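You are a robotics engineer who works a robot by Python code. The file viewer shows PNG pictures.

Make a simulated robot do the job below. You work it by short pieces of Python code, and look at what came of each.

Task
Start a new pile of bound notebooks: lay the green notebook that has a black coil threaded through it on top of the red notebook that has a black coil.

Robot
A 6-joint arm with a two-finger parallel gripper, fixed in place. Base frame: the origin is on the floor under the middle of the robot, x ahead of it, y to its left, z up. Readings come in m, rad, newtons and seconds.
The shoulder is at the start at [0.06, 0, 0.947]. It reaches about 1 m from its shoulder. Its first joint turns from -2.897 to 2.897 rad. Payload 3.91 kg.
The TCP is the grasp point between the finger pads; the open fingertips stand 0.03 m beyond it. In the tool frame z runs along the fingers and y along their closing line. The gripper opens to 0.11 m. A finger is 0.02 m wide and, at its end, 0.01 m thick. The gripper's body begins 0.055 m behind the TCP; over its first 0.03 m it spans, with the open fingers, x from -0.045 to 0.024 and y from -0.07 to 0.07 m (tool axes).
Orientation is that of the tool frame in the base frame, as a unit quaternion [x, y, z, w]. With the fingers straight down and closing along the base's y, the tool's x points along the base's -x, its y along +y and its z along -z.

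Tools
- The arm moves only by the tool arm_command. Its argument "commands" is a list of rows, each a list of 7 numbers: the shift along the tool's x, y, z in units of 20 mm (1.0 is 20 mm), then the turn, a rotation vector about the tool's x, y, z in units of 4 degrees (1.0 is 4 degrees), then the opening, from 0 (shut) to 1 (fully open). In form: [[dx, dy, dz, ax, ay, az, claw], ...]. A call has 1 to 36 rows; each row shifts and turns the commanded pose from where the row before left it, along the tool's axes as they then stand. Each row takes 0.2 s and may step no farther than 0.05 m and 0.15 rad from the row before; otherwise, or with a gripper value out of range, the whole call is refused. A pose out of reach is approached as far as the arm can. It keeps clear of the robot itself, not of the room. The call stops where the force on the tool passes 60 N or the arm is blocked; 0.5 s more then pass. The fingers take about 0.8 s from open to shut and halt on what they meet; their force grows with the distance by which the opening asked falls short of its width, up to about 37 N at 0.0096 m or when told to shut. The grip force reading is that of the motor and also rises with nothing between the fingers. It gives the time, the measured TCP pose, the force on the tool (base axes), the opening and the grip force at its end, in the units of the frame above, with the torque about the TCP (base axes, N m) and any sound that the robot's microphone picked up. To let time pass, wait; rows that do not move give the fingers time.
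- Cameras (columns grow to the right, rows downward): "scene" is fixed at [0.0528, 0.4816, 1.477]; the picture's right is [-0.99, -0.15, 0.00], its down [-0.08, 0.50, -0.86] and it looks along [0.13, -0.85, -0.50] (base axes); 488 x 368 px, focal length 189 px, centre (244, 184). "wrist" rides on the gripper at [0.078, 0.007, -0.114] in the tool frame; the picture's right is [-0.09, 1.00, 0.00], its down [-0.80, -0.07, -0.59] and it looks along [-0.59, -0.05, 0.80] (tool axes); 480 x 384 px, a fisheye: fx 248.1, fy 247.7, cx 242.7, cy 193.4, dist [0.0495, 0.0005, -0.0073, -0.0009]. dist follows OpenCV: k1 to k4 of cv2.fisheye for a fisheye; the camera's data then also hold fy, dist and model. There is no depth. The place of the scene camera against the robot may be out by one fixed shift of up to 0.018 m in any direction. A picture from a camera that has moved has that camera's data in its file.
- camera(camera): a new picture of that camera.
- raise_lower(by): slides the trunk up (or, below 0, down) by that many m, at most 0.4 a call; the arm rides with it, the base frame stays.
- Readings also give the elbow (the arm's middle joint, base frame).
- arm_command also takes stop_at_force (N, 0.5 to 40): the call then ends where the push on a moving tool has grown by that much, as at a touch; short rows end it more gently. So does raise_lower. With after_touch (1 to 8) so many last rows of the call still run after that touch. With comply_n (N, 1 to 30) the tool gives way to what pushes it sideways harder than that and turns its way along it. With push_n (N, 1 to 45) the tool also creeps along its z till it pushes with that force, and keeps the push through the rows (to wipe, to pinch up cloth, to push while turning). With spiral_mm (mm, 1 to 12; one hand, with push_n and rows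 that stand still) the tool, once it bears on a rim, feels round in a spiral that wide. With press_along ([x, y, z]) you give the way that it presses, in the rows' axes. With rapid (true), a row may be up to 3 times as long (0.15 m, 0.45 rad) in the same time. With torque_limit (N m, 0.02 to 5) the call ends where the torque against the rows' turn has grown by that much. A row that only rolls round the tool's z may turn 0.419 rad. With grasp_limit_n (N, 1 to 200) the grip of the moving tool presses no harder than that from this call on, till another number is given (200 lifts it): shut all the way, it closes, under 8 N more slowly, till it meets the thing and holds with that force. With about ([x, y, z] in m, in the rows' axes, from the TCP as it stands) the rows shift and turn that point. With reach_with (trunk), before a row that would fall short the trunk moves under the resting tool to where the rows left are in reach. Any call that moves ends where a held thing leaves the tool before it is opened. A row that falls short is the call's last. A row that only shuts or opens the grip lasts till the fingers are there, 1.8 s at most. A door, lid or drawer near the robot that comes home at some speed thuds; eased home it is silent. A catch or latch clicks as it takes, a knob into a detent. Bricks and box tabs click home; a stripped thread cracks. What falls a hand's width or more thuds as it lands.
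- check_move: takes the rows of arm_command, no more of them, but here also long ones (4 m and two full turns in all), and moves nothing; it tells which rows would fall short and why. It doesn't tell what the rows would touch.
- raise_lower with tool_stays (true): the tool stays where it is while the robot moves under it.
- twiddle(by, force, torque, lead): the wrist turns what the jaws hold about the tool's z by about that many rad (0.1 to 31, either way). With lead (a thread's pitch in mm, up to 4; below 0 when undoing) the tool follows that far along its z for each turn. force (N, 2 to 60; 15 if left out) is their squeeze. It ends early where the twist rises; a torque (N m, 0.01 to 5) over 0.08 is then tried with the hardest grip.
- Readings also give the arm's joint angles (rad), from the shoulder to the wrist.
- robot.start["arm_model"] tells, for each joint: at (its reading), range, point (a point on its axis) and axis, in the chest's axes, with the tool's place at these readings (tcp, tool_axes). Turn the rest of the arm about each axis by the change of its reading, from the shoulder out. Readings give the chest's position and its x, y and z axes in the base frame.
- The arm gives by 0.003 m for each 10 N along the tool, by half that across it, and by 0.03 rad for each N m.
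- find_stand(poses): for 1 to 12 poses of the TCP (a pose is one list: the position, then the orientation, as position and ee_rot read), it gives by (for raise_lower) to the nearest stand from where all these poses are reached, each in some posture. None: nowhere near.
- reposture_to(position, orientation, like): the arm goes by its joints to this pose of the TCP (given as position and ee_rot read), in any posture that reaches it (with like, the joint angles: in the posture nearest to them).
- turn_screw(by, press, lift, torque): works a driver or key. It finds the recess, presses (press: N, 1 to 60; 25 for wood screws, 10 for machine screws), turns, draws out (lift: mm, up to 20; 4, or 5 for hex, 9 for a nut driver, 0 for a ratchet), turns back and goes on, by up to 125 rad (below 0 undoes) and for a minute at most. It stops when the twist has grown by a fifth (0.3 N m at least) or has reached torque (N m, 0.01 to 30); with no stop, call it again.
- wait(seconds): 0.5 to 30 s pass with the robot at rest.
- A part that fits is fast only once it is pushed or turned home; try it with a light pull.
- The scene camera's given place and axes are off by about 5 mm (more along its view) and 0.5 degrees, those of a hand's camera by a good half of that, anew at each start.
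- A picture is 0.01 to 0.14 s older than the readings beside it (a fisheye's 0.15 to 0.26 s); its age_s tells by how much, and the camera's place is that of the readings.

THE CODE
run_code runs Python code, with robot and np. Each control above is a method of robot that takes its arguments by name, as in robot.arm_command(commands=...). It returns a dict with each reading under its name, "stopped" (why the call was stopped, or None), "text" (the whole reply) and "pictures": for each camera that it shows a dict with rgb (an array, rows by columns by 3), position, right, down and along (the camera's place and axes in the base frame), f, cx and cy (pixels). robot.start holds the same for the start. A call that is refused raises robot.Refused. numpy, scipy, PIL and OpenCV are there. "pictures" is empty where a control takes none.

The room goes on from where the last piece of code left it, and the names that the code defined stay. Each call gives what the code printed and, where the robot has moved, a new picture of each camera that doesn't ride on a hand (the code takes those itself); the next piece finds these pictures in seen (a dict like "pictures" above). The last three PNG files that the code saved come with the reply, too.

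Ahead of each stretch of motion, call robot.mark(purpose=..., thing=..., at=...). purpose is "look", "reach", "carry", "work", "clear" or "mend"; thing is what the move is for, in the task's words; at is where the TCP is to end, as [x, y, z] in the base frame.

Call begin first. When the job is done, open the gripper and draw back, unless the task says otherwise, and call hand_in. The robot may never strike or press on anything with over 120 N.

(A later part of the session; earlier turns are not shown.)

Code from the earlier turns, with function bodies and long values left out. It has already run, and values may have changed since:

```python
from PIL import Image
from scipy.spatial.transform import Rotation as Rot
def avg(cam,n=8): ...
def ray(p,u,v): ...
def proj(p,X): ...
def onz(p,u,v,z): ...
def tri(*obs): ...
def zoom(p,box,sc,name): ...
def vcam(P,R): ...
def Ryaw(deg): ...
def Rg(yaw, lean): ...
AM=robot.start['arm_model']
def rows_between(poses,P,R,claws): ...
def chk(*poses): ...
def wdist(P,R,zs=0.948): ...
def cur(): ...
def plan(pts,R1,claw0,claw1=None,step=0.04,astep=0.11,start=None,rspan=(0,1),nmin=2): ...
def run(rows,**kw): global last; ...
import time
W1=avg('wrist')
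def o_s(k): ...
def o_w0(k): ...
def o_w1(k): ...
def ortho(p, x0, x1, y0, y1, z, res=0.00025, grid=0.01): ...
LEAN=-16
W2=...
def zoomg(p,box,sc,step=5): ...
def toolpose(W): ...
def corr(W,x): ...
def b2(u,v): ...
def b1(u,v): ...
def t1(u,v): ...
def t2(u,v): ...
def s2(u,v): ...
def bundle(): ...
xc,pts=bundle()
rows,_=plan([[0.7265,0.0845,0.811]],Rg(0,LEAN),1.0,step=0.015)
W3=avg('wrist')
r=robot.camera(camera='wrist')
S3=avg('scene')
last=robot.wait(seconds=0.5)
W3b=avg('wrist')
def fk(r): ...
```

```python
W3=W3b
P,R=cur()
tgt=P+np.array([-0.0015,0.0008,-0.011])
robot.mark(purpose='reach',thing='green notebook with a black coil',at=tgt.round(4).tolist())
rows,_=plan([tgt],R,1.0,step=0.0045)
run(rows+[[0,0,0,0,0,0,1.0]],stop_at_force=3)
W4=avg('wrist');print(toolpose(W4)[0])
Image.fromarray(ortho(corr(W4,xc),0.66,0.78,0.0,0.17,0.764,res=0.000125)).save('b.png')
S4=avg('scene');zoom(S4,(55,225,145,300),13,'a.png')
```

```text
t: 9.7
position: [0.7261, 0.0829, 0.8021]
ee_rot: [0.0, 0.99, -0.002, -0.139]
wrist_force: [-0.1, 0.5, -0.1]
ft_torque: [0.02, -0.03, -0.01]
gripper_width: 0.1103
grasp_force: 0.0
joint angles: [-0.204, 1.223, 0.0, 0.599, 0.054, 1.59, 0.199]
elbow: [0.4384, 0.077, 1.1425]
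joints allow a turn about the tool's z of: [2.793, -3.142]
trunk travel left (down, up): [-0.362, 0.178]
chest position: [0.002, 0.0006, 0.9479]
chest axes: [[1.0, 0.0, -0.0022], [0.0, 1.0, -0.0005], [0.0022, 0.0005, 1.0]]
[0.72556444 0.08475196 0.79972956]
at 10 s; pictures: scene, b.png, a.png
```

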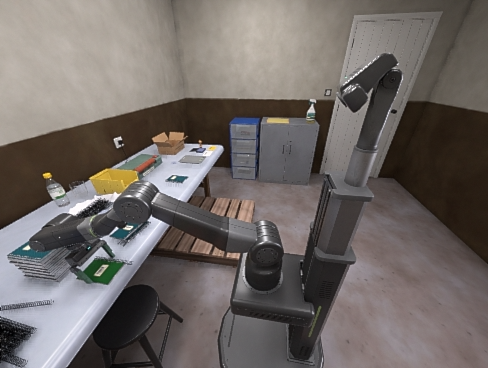

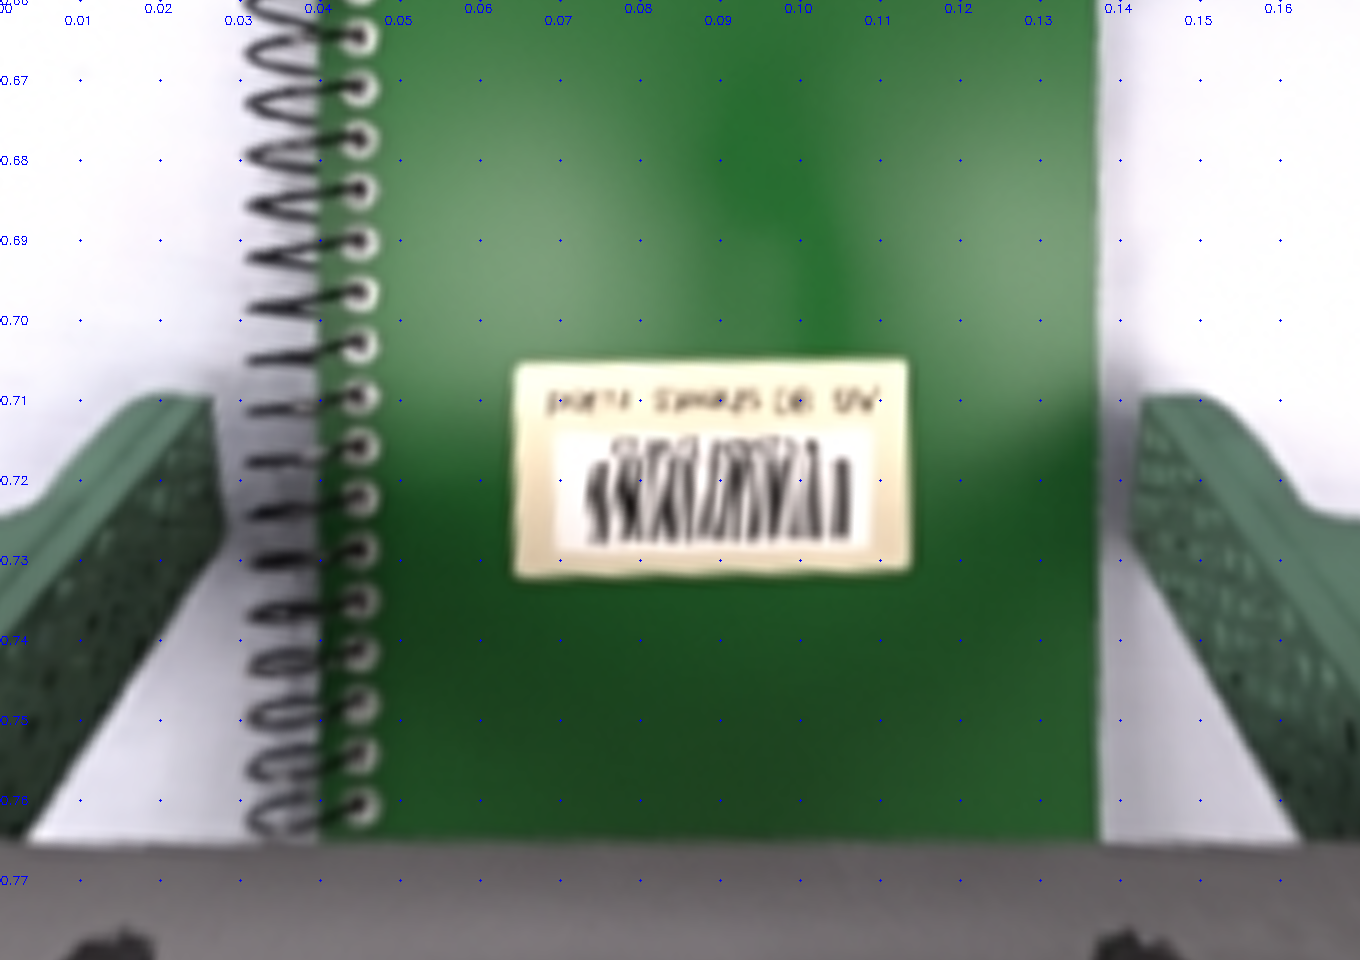

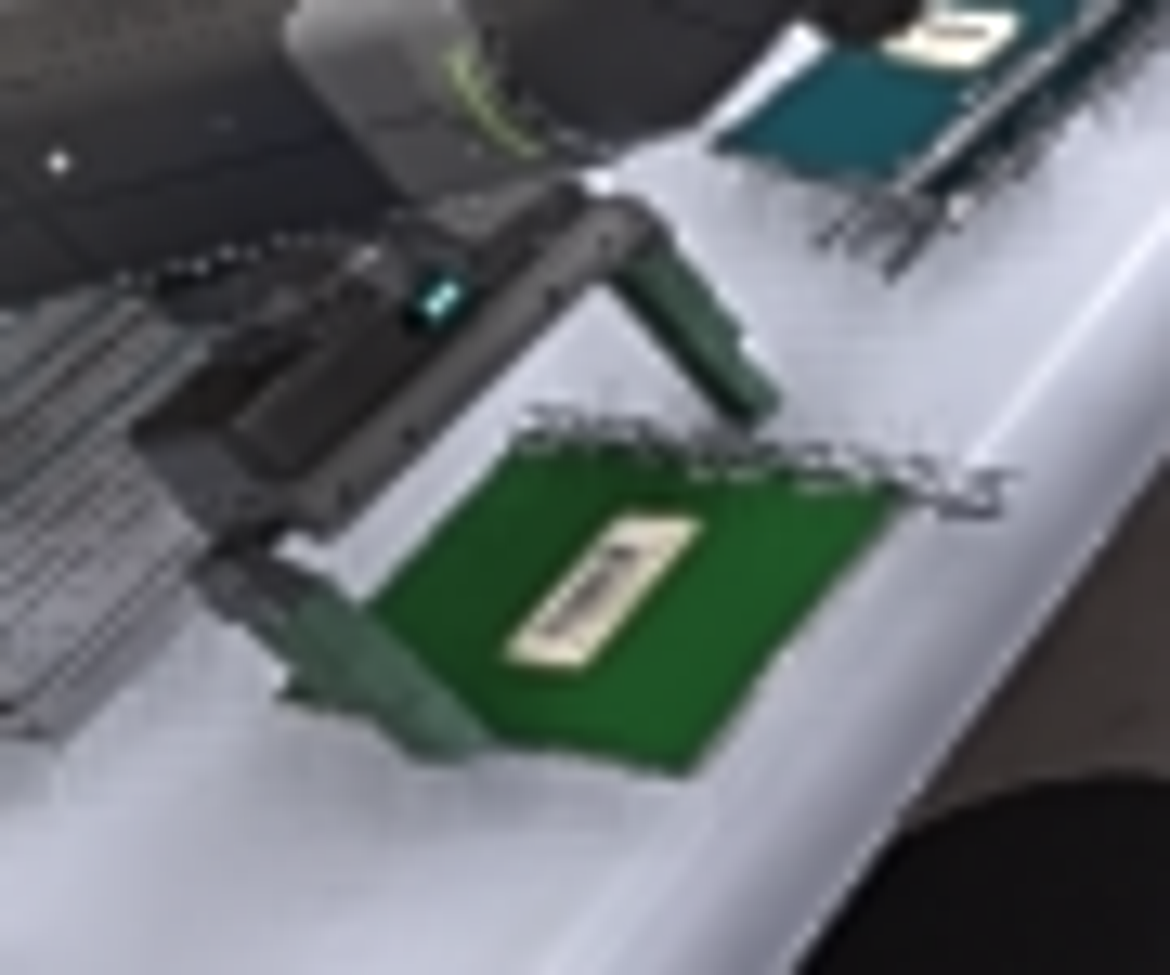

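```python
P,R=cur()
robot.mark(purpose='reach',thing='green notebook with a black coil',at=[0.726,0.083,0.788])
d=R.inv().apply([0.00003,0,-0.0018])/0.02
run([[*map(float,d),0,0,0,1.0]]*12,stop_at_force=3)
W5=avg('wrist');print(toolpose(W5)[0],fk(last))
Image.fromarray(ortho(corr(W5,xc),0.66,0.78,0.0,0.17,0.764,res=0.000125)).save('b.png')
S5=avg('scene');zoom(S5,(55,225,145,300),13,'a.png')
```

```text
t: 11.7
position: [0.7274, 0.0839, 0.7907]
ee_rot: [0.0, 0.99, -0.001, -0.139]
wrist_force: [0.4, -0.4, 0.7]
ft_torque: [0.01, 0.0, 0.0]
gripper_width: 0.1103
grasp_force: 0.0
joint angles: [-0.204, 1.236, 0.0, 0.599, 0.056, 1.578, 0.199]
elbow: [0.4394, 0.0802, 1.1356]
joints allow a turn about the tool's z of: [2.793, -3.142]
trunk travel left (down, up): [-0.362, 0.178]
chest position: [0.002, 0.0006, 0.9478]
chest axes: [[1.0, 0.0, -0.0022], [0.0, 1.0, -0.0005], [0.0022, 0.0005, 1.0]]
stopped in row 7: the force on the tool changed by as much as was asked; the commanded pose now lies on the row's line, as far along as the tool got
[0.72720307 0.08457474 0.7906562 ] [0.72656493 0.08456962 0.79189353]
at 12 s; pictures: scene, b.png, a.png
```

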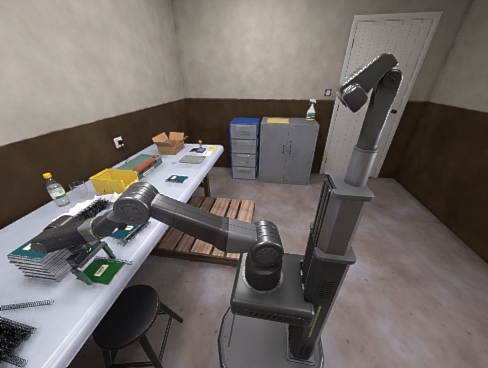

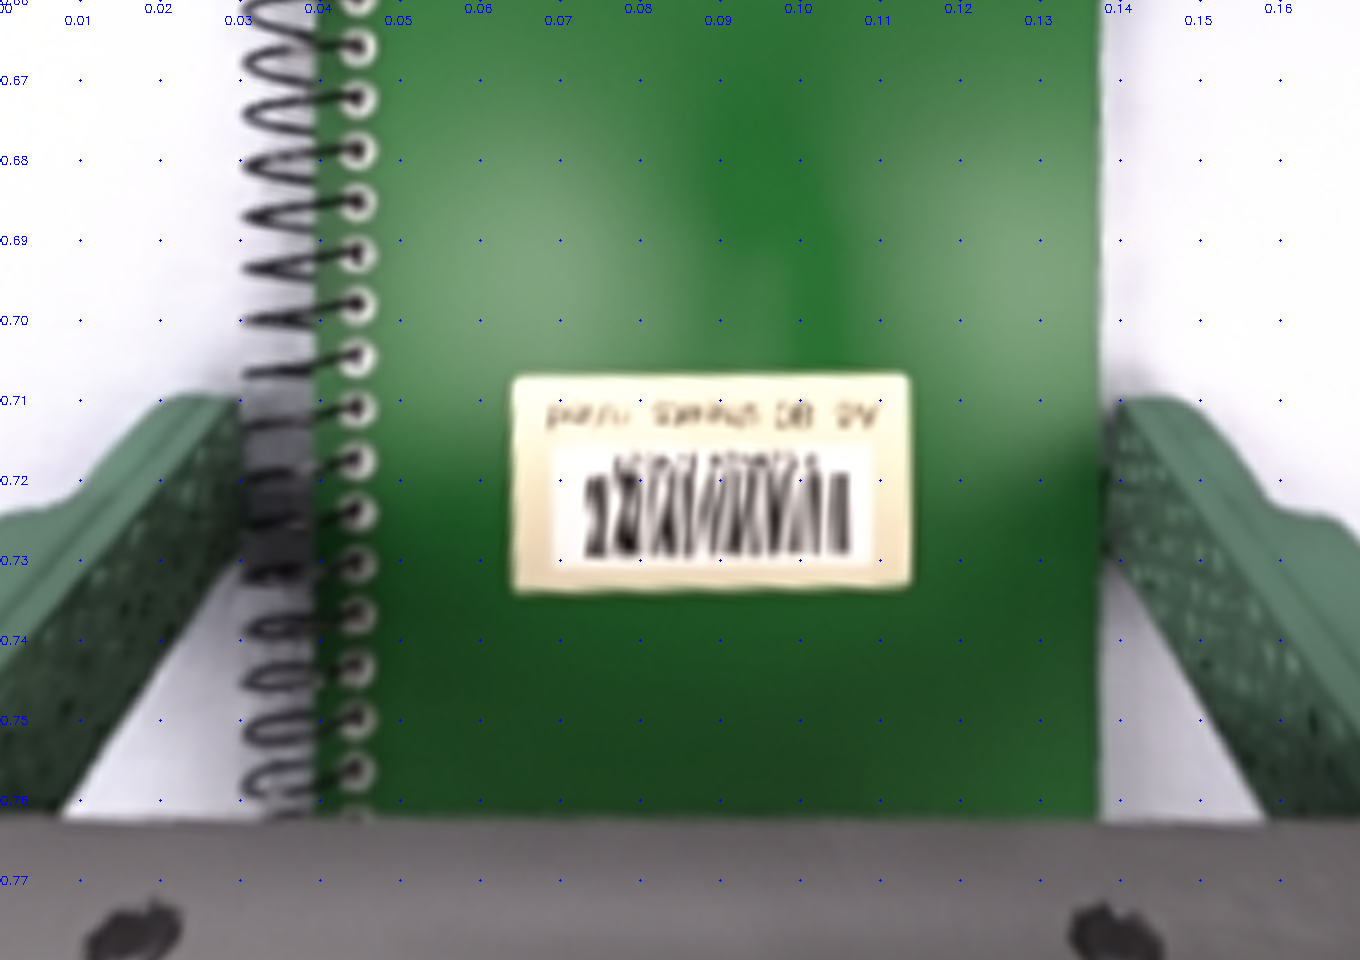

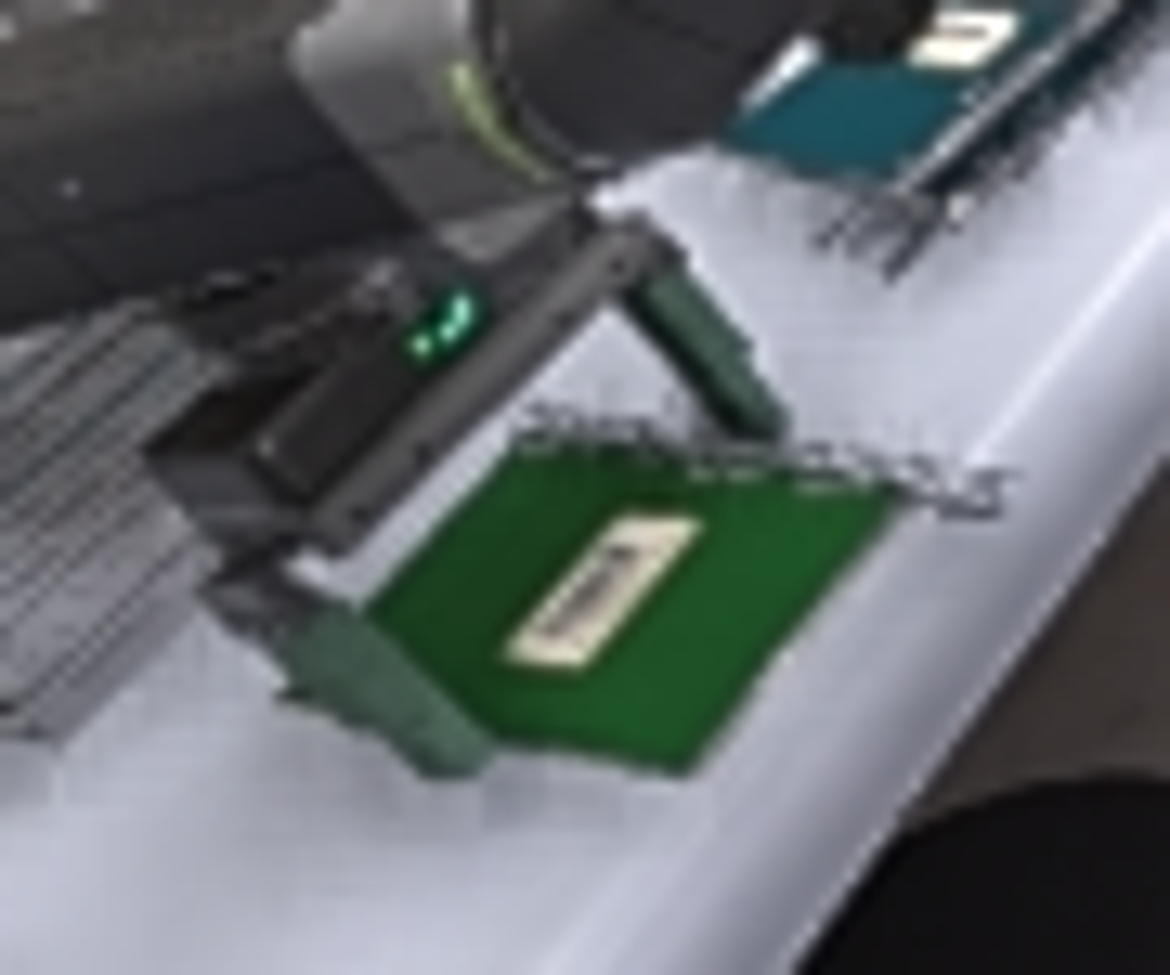

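```python
robot.mark(purpose='reach',thing='green notebook with a black coil',at=[0.727,0.084,0.791])
run([[0,0,0,0,0,0,0.0]],grasp_limit_n=16)
W6=avg('wrist');print(toolpose(W6)[0],fk(last))
PG,RG=cur()
Image.fromarray(ortho(corr(W6,xc),0.60,0.78,0.0,0.17,0.766,res=0.0002)).save('b.png')
```

```text
t: 16.9
position: [0.7273, 0.0844, 0.7922]
ee_rot: [0.0, 0.99, -0.001, -0.139]
wrist_force: [-0.2, 0.5, -0.4]
mean force: [0.01, -0.03, -0.39]
ft_torque: [0.02, -0.01, 0.02]
gripper_width: 0.1063
grasp_force: 14.0
joint angles: [-0.206, 1.236, 0.0, 0.597, 0.054, 1.581, 0.199]
elbow: [0.4416, 0.0787, 1.1373]
joints allow a turn about the tool's z of: [2.793, -3.142]
trunk travel left (down, up): [-0.362, 0.178]
chest position: [0.0021, 0.0006, 0.9479]
chest axes: [[1.0, 0.0, -0.0022], [0.0, 1.0, -0.0005], [0.0022, 0.0005, 1.0]]
[0.72555652 0.08462418 0.79103   ] [0.72670248 0.08551841 0.79281785]
at 17 s; pictures: scene, b.png
```

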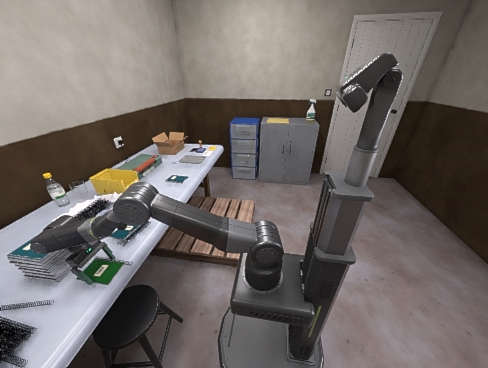

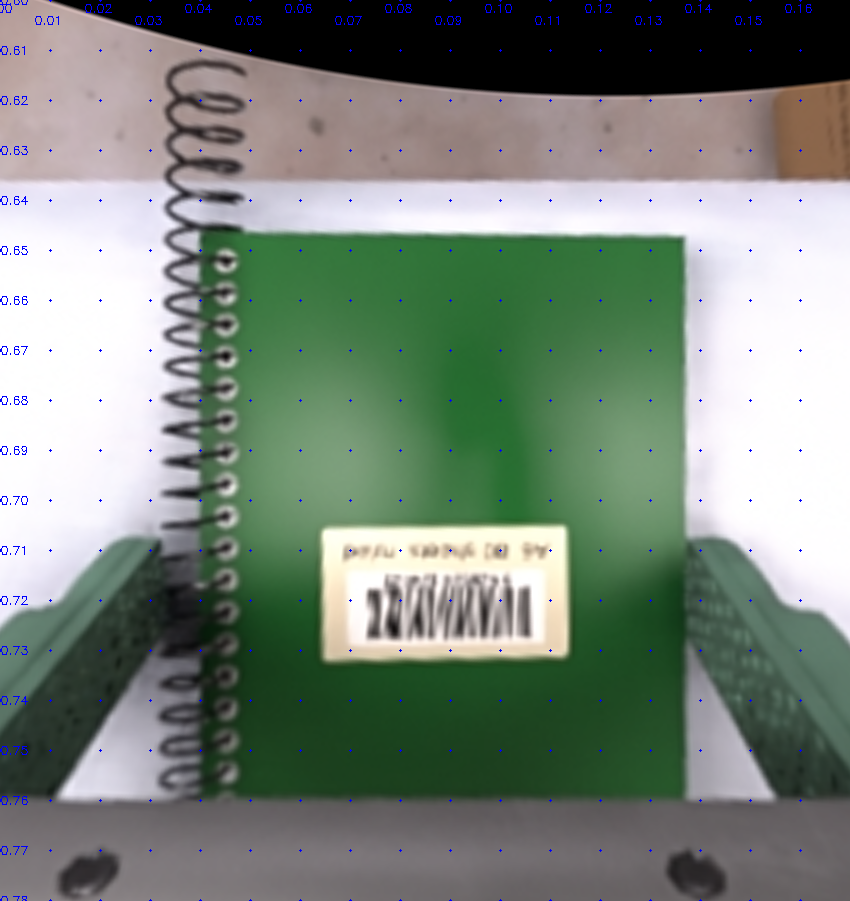

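```python
P,R=cur()
tgt=P+np.array([-0.006,-0.003,0.04])
robot.mark(purpose='carry',thing='green notebook with a black coil',at=tgt.round(4).tolist())
rows,_=plan([tgt],R,0.0,step=0.012)
run(rows+[[0,0,0,0,0,0,0.0]])
W7=avg('wrist')
Image.fromarray(np.hstack([zoomg(W6,(130,0,370,240),3),zoomg(W7,(130,0,370,240),3)])).save('w.png')
S7=avg('scene');zoom(S7,(55,215,145,300),12,'a.png')
```

```text
t: 18.6
position: [0.7217, 0.0814, 0.8332]
ee_rot: [0.001, 0.99, -0.001, -0.14]
wrist_force: [0.1, -0.7, -0.4]
ft_torque: [-0.01, -0.02, 0.0]
gripper_width: 0.1063
grasp_force: 13.9
joint angles: [-0.202, 1.173, 0.0, 0.611, 0.054, 1.632, 0.199]
elbow: [0.4297, 0.0764, 1.1614]
joints allow a turn about the tool's z of: [2.793, -3.142]
trunk travel left (down, up): [-0.362, 0.178]
chest position: [0.0021, 0.0006, 0.9479]
chest axes: [[1.0, 0.0, -0.0022], [0.0, 1.0, -0.0004], [0.0022, 0.0004, 1.0]]
at 19 s; pictures: scene, w.png, a.png
```

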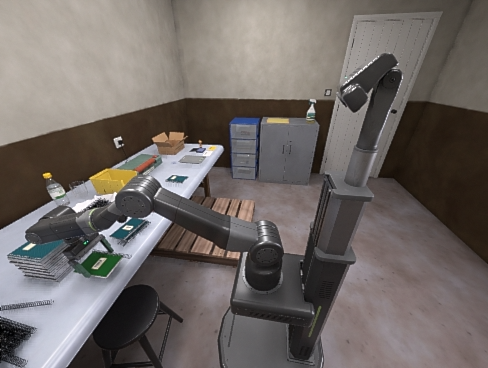

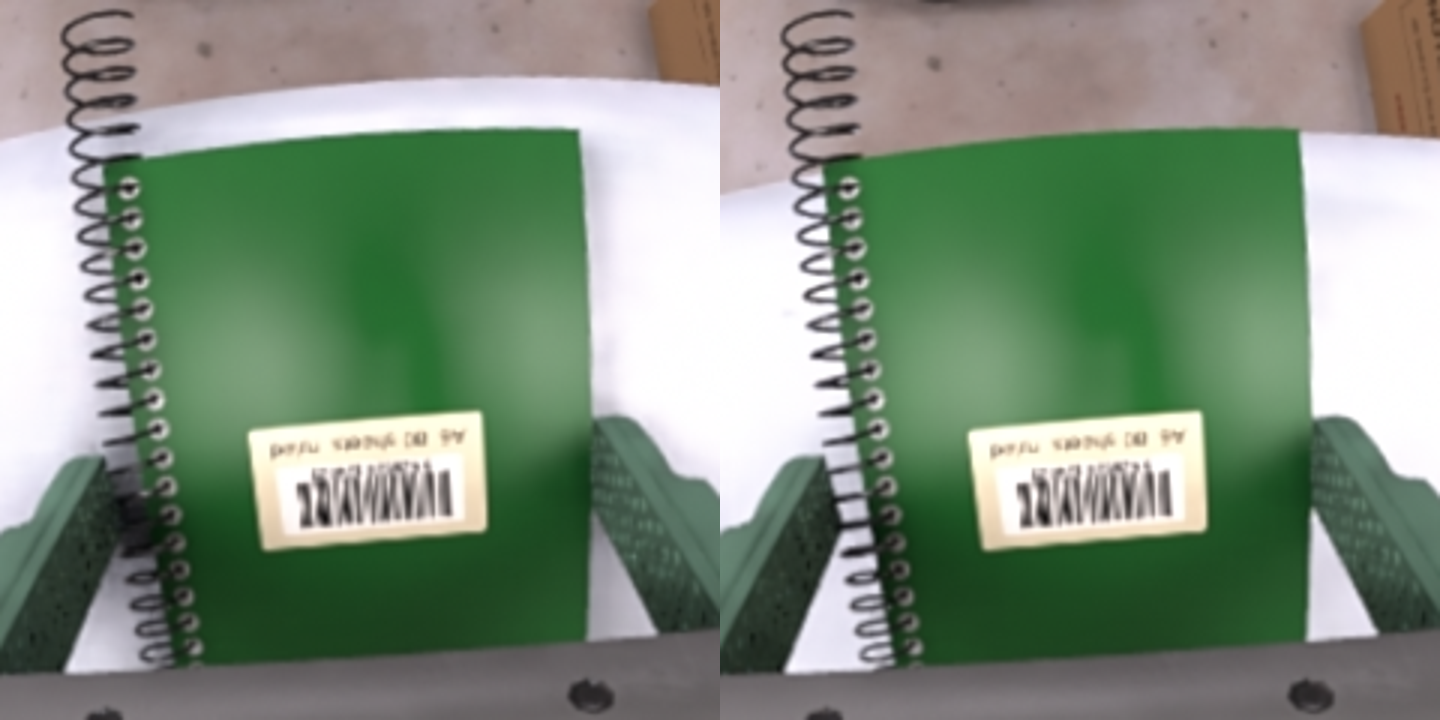

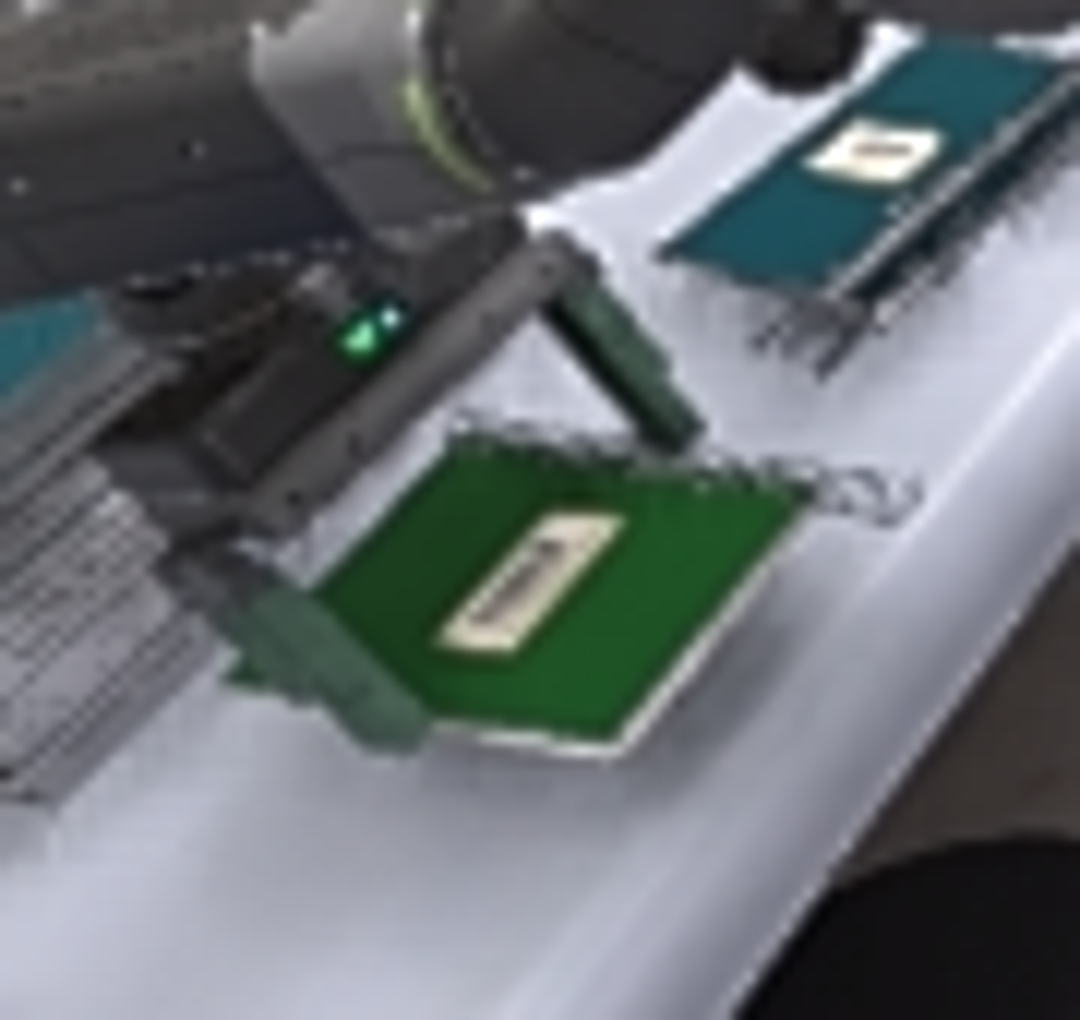

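```python
C1=corr(W1,xc)
print('red nl',onz(C1,85+140/11,145+350/11,0.769).round(4),'nr',onz(C1,85+1072/11,145+255/11,0.769).round(4),'fr',onz(C1,85+1217/11,145+783/11,0.765).round(4),
 'holes',onz(C1,85+190/11,145+383/11,0.769).round(4),onz(C1,85+1030/11,145+297/11,0.769).round(4),'far',onz(C1,85+735/11,145+810/11,0.765).round(4))
for tilt in (0,1,2,3):
    Rp=Rot.from_euler('y',tilt,degrees=True)*Rg(90,LEAN)
    print(tilt,Rp.apply([0,0,1]).round(3),chk(([0.72,-0.1,0.865],Rg(45,LEAN)),([0.765,-0.31,0.86],Rg(90,LEAN)),([0.7805,-0.362,0.807],Rp))[:120])
rows,poses=plan([[0.716,0.02,0.858],[0.72,-0.12,0.872],[0.765,-0.312,0.858]],Rg(90,LEAN),0.0,step=0.03,astep=0.11)
c=robot.check_move(commands=rows)['text'];print(len(rows),c)
if 'every row' in c:
    robot.mark(purpose='carry',thing='green notebook with a black coil',at=[0.765,-0.312,0.858])
    run(rows+[[0,0,0,0,0,0,0.0]])
    W8=avg('wrist');print(toolpose(W8)[0],fk(last))
    zoom(W8,(0,0,480,260),3,'w.png')
    Image.fromarray(ortho(corr(W8,xc),0.68,0.85,-0.48,-0.27,0.767,res=0.0002)).save('b.png')
    S8=avg('scene');zoom(S8,(110,160,190,230),14,'a.png')
```

```text
red nl [ 0.7191 -0.4413  0.769 ] nr [ 0.7199 -0.2954  0.769 ] fr [ 0.8161 -0.2959  0.765 ] holes [ 0.7256 -0.4351  0.769 ] [ 0.7257 -0.3025  0.769 ] far [ 0.8162 -0.3759  0.765 ]
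0 [-0.    -0.276 -0.961] every row is in reach
1 [-0.017 -0.276 -0.961] every row is in reach
2 [-0.034 -0.276 -0.961] every row is in reach
3 [-0.05  -0.276 -0.96 ] every row is in reach
19 every row is in reach
t: 26.6
position: [0.763, -0.3128, 0.8569]
ee_rot: [-0.699, 0.702, -0.098, -0.097]
wrist_force: [-0.4, 0.0, -1.0]
ft_torque: [-0.01, -0.01, -0.01]
gripper_width: 0.1063
grasp_force: 13.8
joint angles: [0.265, 1.241, 0.0, 0.459, -0.274, 1.372, -1.787]
elbow: [0.4396, -0.1065, 1.1324]
joints allow a turn about the tool's z of: [4.712, -1.222]
trunk travel left (down, up): [-0.362, 0.178]
chest position: [0.0016, -0.0009, 0.9472]
chest axes: [[1.0, 0.0, -0.0022], [0.0, 1.0, 0.0008], [0.0022, -0.0008, 1.0]]
[ 0.76257279 -0.31218079  0.85498679] [ 0.76244193 -0.31131668  0.85706185]
at 28 s; pictures: scene, w.png, b.png, a.png
```

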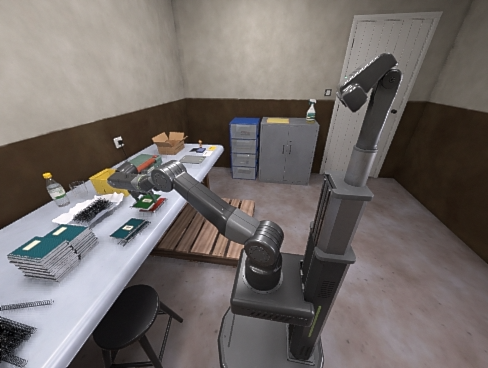

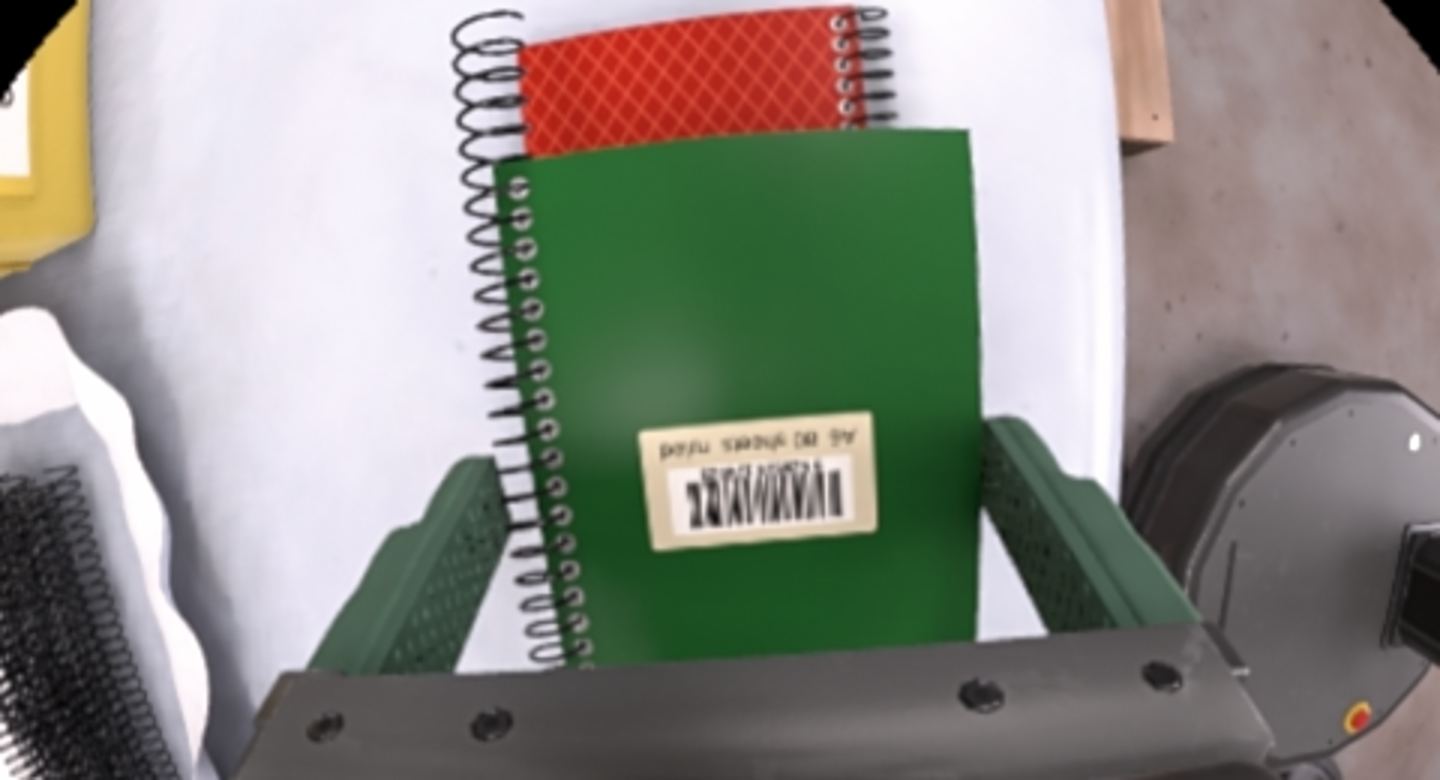

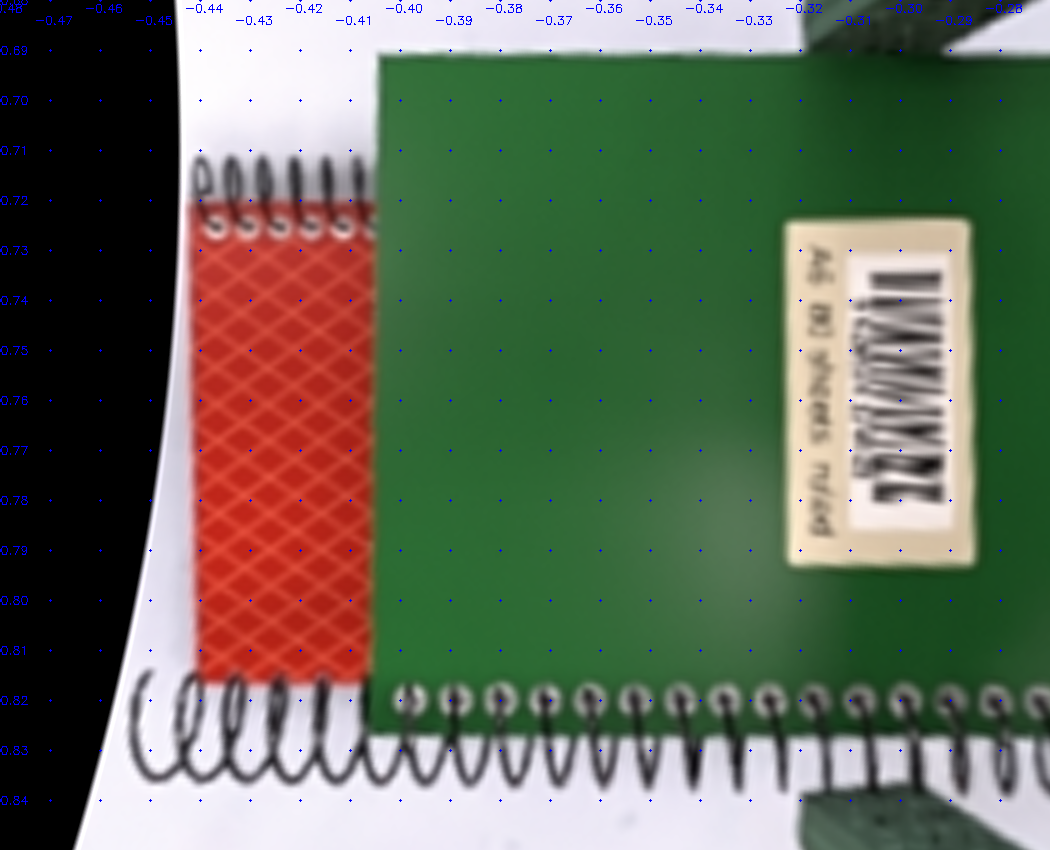

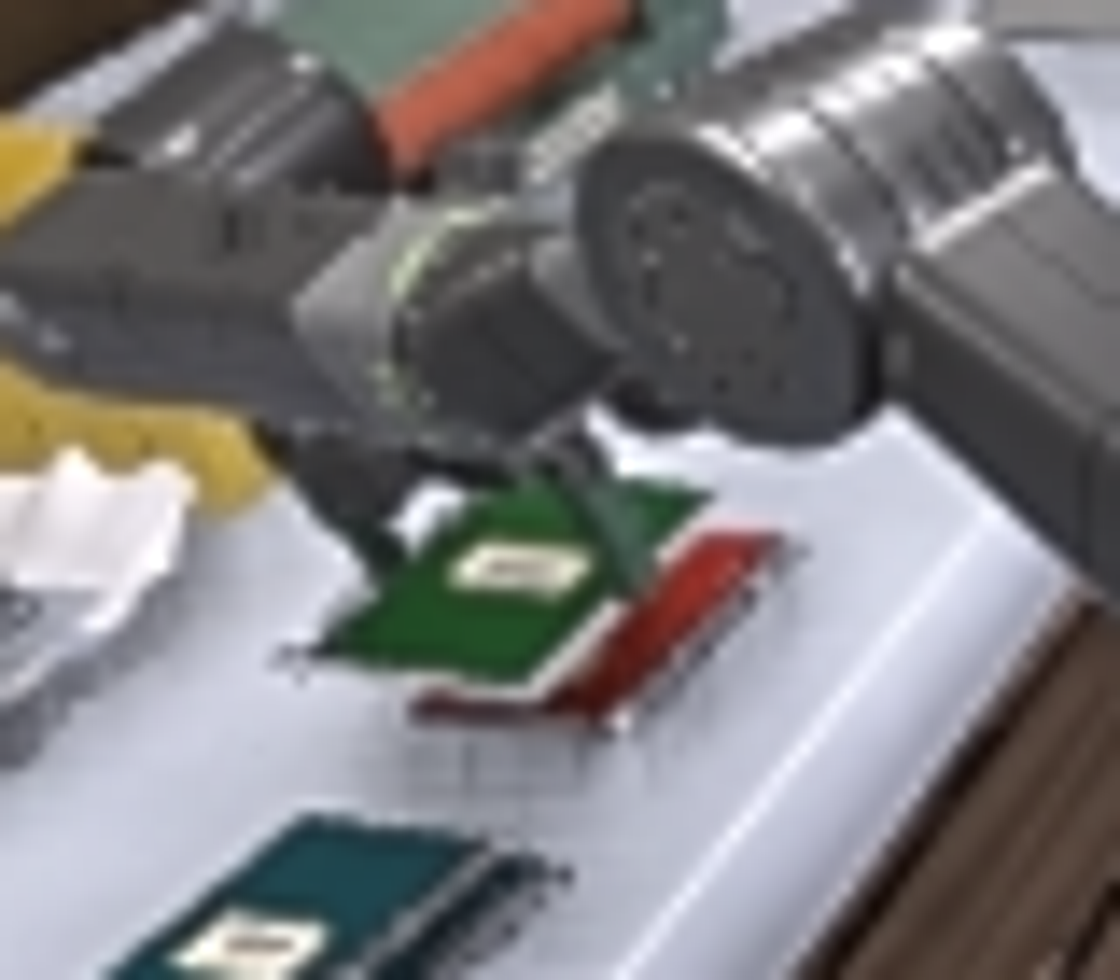

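```python
for tilt in (3,3.5,4,5):
    Rp=Rot.from_euler('y',tilt,degrees=True)*Rg(90,LEAN)
    print(tilt,round(wdist([0.782,-0.362,0.816],Rp),4),chk(([0.782,-0.362,0.816],Rp),([0.782,-0.362,0.802],Rp))[:160])
Rp=Rot.from_euler('y',2.5,degrees=True)*Rg(90,LEAN)
tgt=[0.7812,-0.362,0.815]
rows,poses=plan([[0.777,-0.352,0.836],tgt],Rp,0.0,step=0.018)
c=robot.check_move(commands=rows)['text'];print(len(rows),c)
if 'every row' in c:
    robot.mark(purpose='carry',thing='green notebook onto the red notebook',at=tgt)
    run(rows+[[0,0,0,0,0,0,0.0]])
    W9=avg('wrist');print(toolpose(W9)[0],fk(last))
    zoom(W9,(0,0,480,260),3,'w.png')
    Image.fromarray(ortho(corr(W9,xc),0.68,0.87,-0.49,-0.29,0.788,res=0.0002)).save('b.png')
    S9=avg('scene');zoom(S9,(110,160,190,230),14,'a.png')
```

```text
3 0.7955 would fall short: row 1, 2 (row 1: joint 3 at its end (1 is at the shoulder); short by 0.005 m and 0.0 rad; no clear posture reaches the last pose from here; it
3.5 0.797 would fall short: row 1, 2 (row 1: joint 3 at its end (1 is at the shoulder); short by 0.008 m and 0.017 rad; no clear posture reaches the last pose from here; 
4 0.7986 would fall short: row 1, 2 (row 1: joint 3 at its end (1 is at the shoulder); short by 0.01 m and 0.017 rad; no clear posture reaches the last pose from here; i
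5 0.8018 would fall short: row 1, 2 (row 1: joint 3 at its end (1 is at the shoulder); short by 0.012 m and 0.017 rad; no clear posture reaches the last pose from here; 
5 every row is in reach
t: 31.5
position: [0.781, -0.3592, 0.8127]
ee_rot: [0.702, -0.698, 0.084, 0.111]
wrist_force: [0.5, -1.0, 0.2]
ft_torque: [-0.01, -0.01, 0.02]
gripper_width: 0.1063
grasp_force: 14.0
joint angles: [0.316, 1.485, 0.0, 0.052, -0.274, 1.548, -1.894]
elbow: [0.4618, -0.1311, 1.0319]
joints allow a turn about the tool's z of: [0.0, 0.0]
trunk travel left (down, up): [-0.362, 0.178]
chest position: [0.0017, -0.0011, 0.9472]
chest axes: [[1.0, 0.0, -0.0024], [0.0, 1.0, 0.0011], [0.0024, -0.0011, 1.0]]
[ 0.78208709 -0.36023347  0.8136121 ] [ 0.78111295 -0.35959103  0.81520933]
at 33 s; pictures: scene, w.png, b.png, a.png
```

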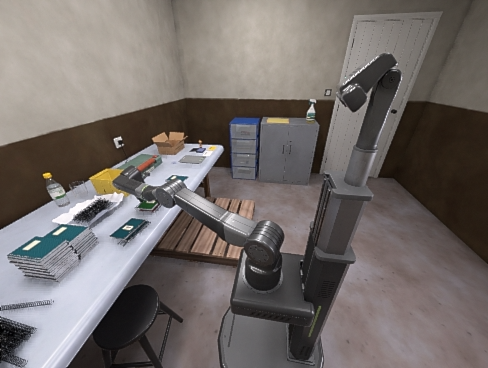

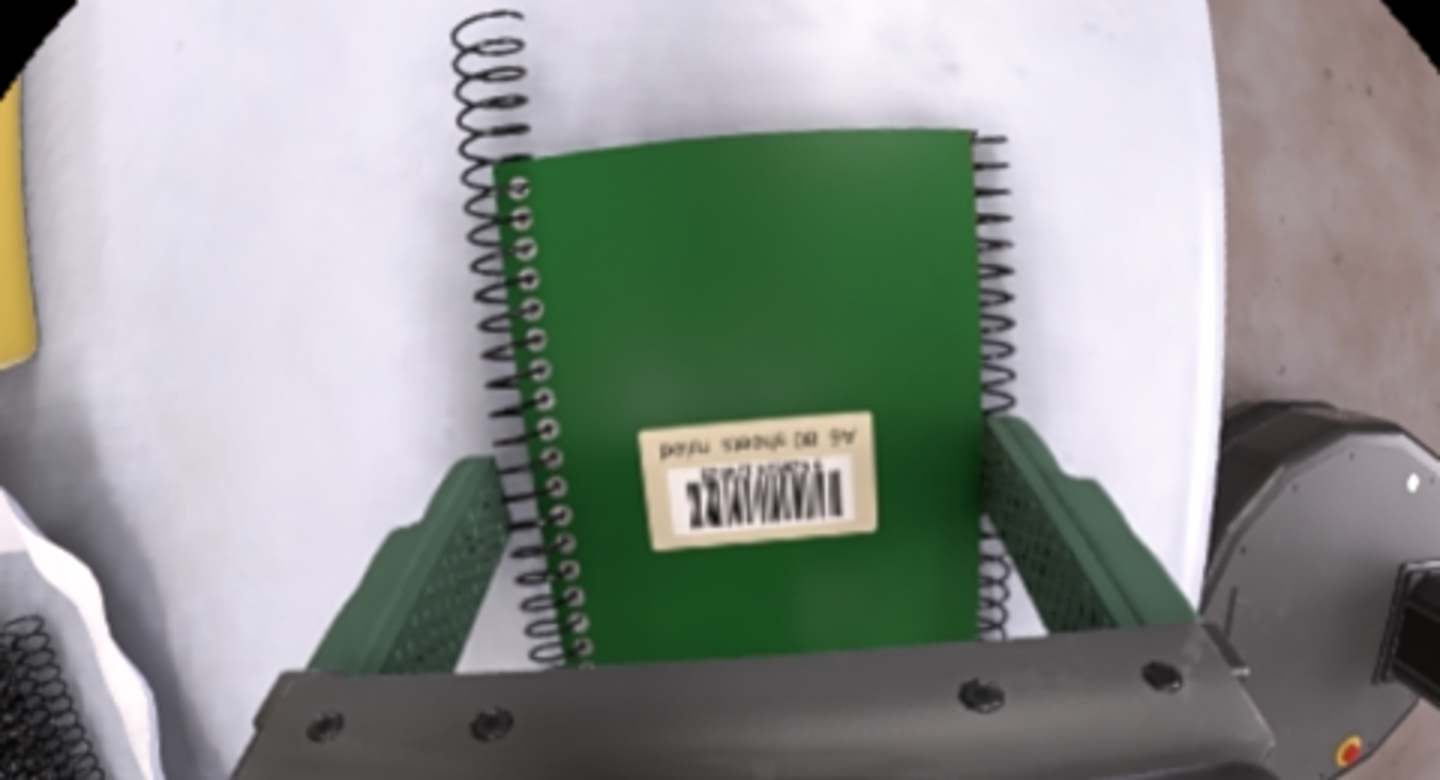

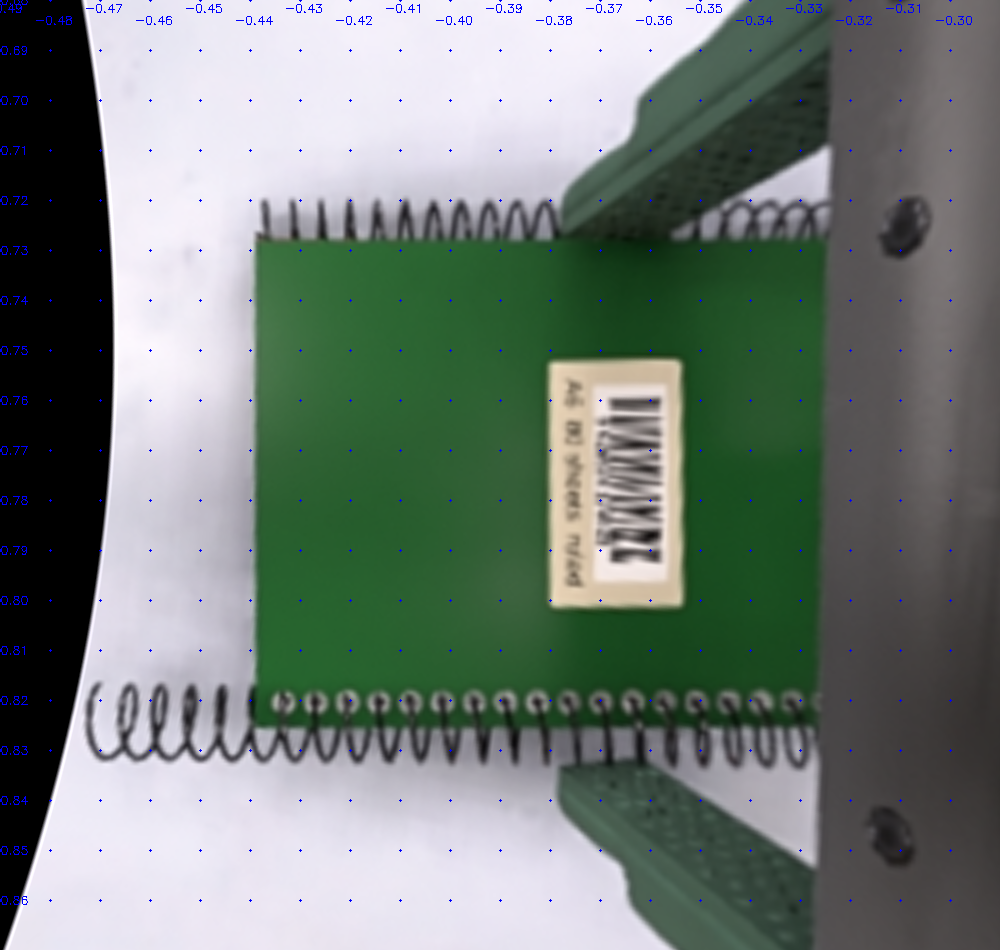

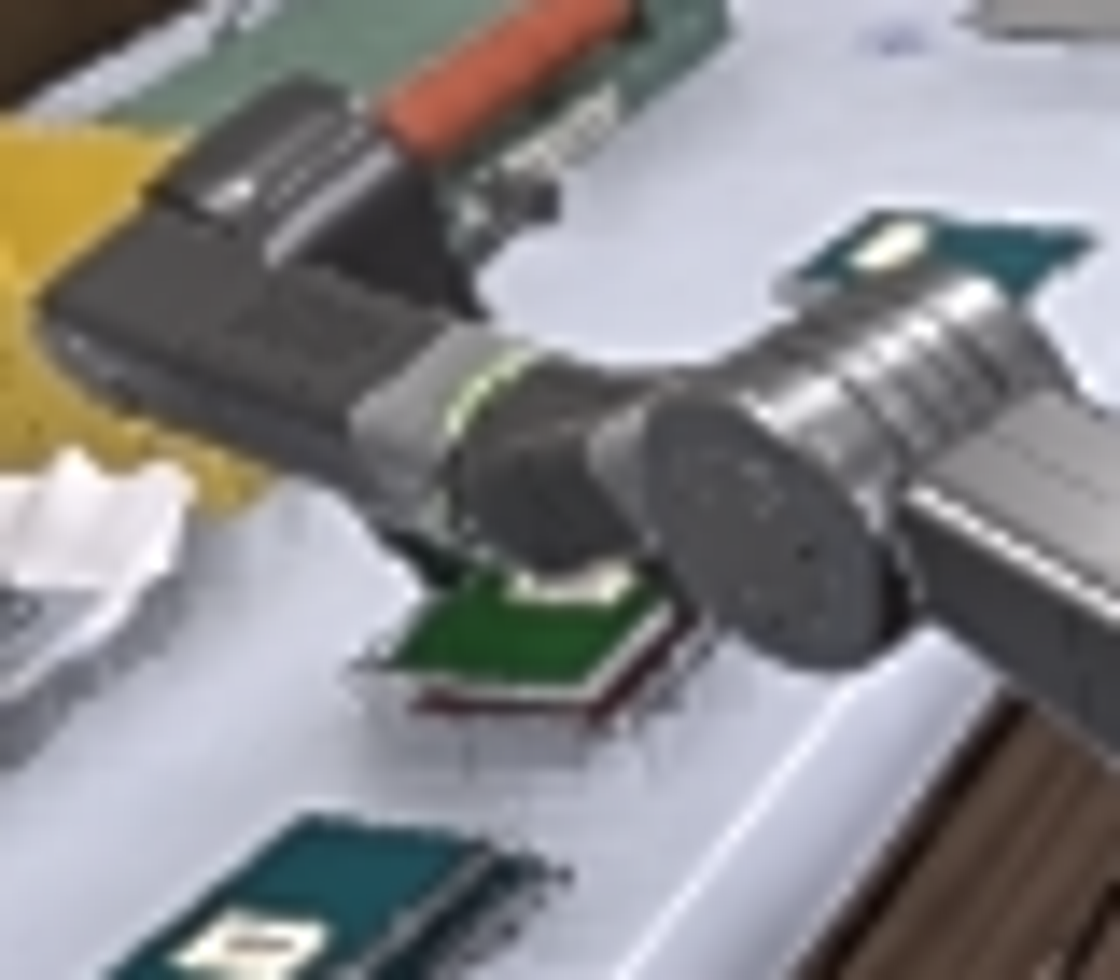

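```python
P,R=cur()
d=R.inv().apply([0,0,-0.0018])/0.02
rows=[[*map(float,d),0,0,0,0.0]]*10
c=robot.check_move(commands=rows)['text'];print(c)
if 'every row' in c:
    robot.mark(purpose='carry',thing='green notebook onto the red notebook',at=[0.781,-0.360,0.803])
    run(rows,stop_at_force=2.5)
    W10=avg('wrist');print(toolpose(W10)[0],fk(last))
    Image.fromarray(ortho(corr(W10,xc),0.68,0.87,-0.49,-0.29,0.779,res=0.0002)).save('b.png')
    S10=avg('scene');zoom(S10,(125,185,175,225),22,'a.png')
```

```text
every row is in reach
t: 36.4
position: [0.7816, -0.3605, 0.8044]
ee_rot: [0.703, -0.698, 0.083, 0.111]
wrist_force: [0.6, 0.0, 0.4]
ft_torque: [-0.01, 0.12, 0.01]
gripper_width: 0.1063
grasp_force: 14.0
joint angles: [0.316, 1.496, 0.0, 0.056, -0.274, 1.538, -1.892]
elbow: [0.4646, -0.1296, 1.0298]
joints allow a turn about the tool's z of: [4.887, -1.047]
trunk travel left (down, up): [-0.362, 0.178]
chest position: [0.0016, -0.001, 0.9472]
chest axes: [[1.0, 0.0, -0.0022], [0.0, 1.0, 0.001], [0.0022, -0.001, 1.0]]
stopped in row 6: the force on the tool changed by as much as was asked; the commanded pose now lies on the row's line, as far along as the tool got
[ 0.7820726  -0.36175354  0.80430176] [ 0.78071633 -0.35939206  0.80526609]
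at 37 s; pictures: scene, b.png, a.png
```

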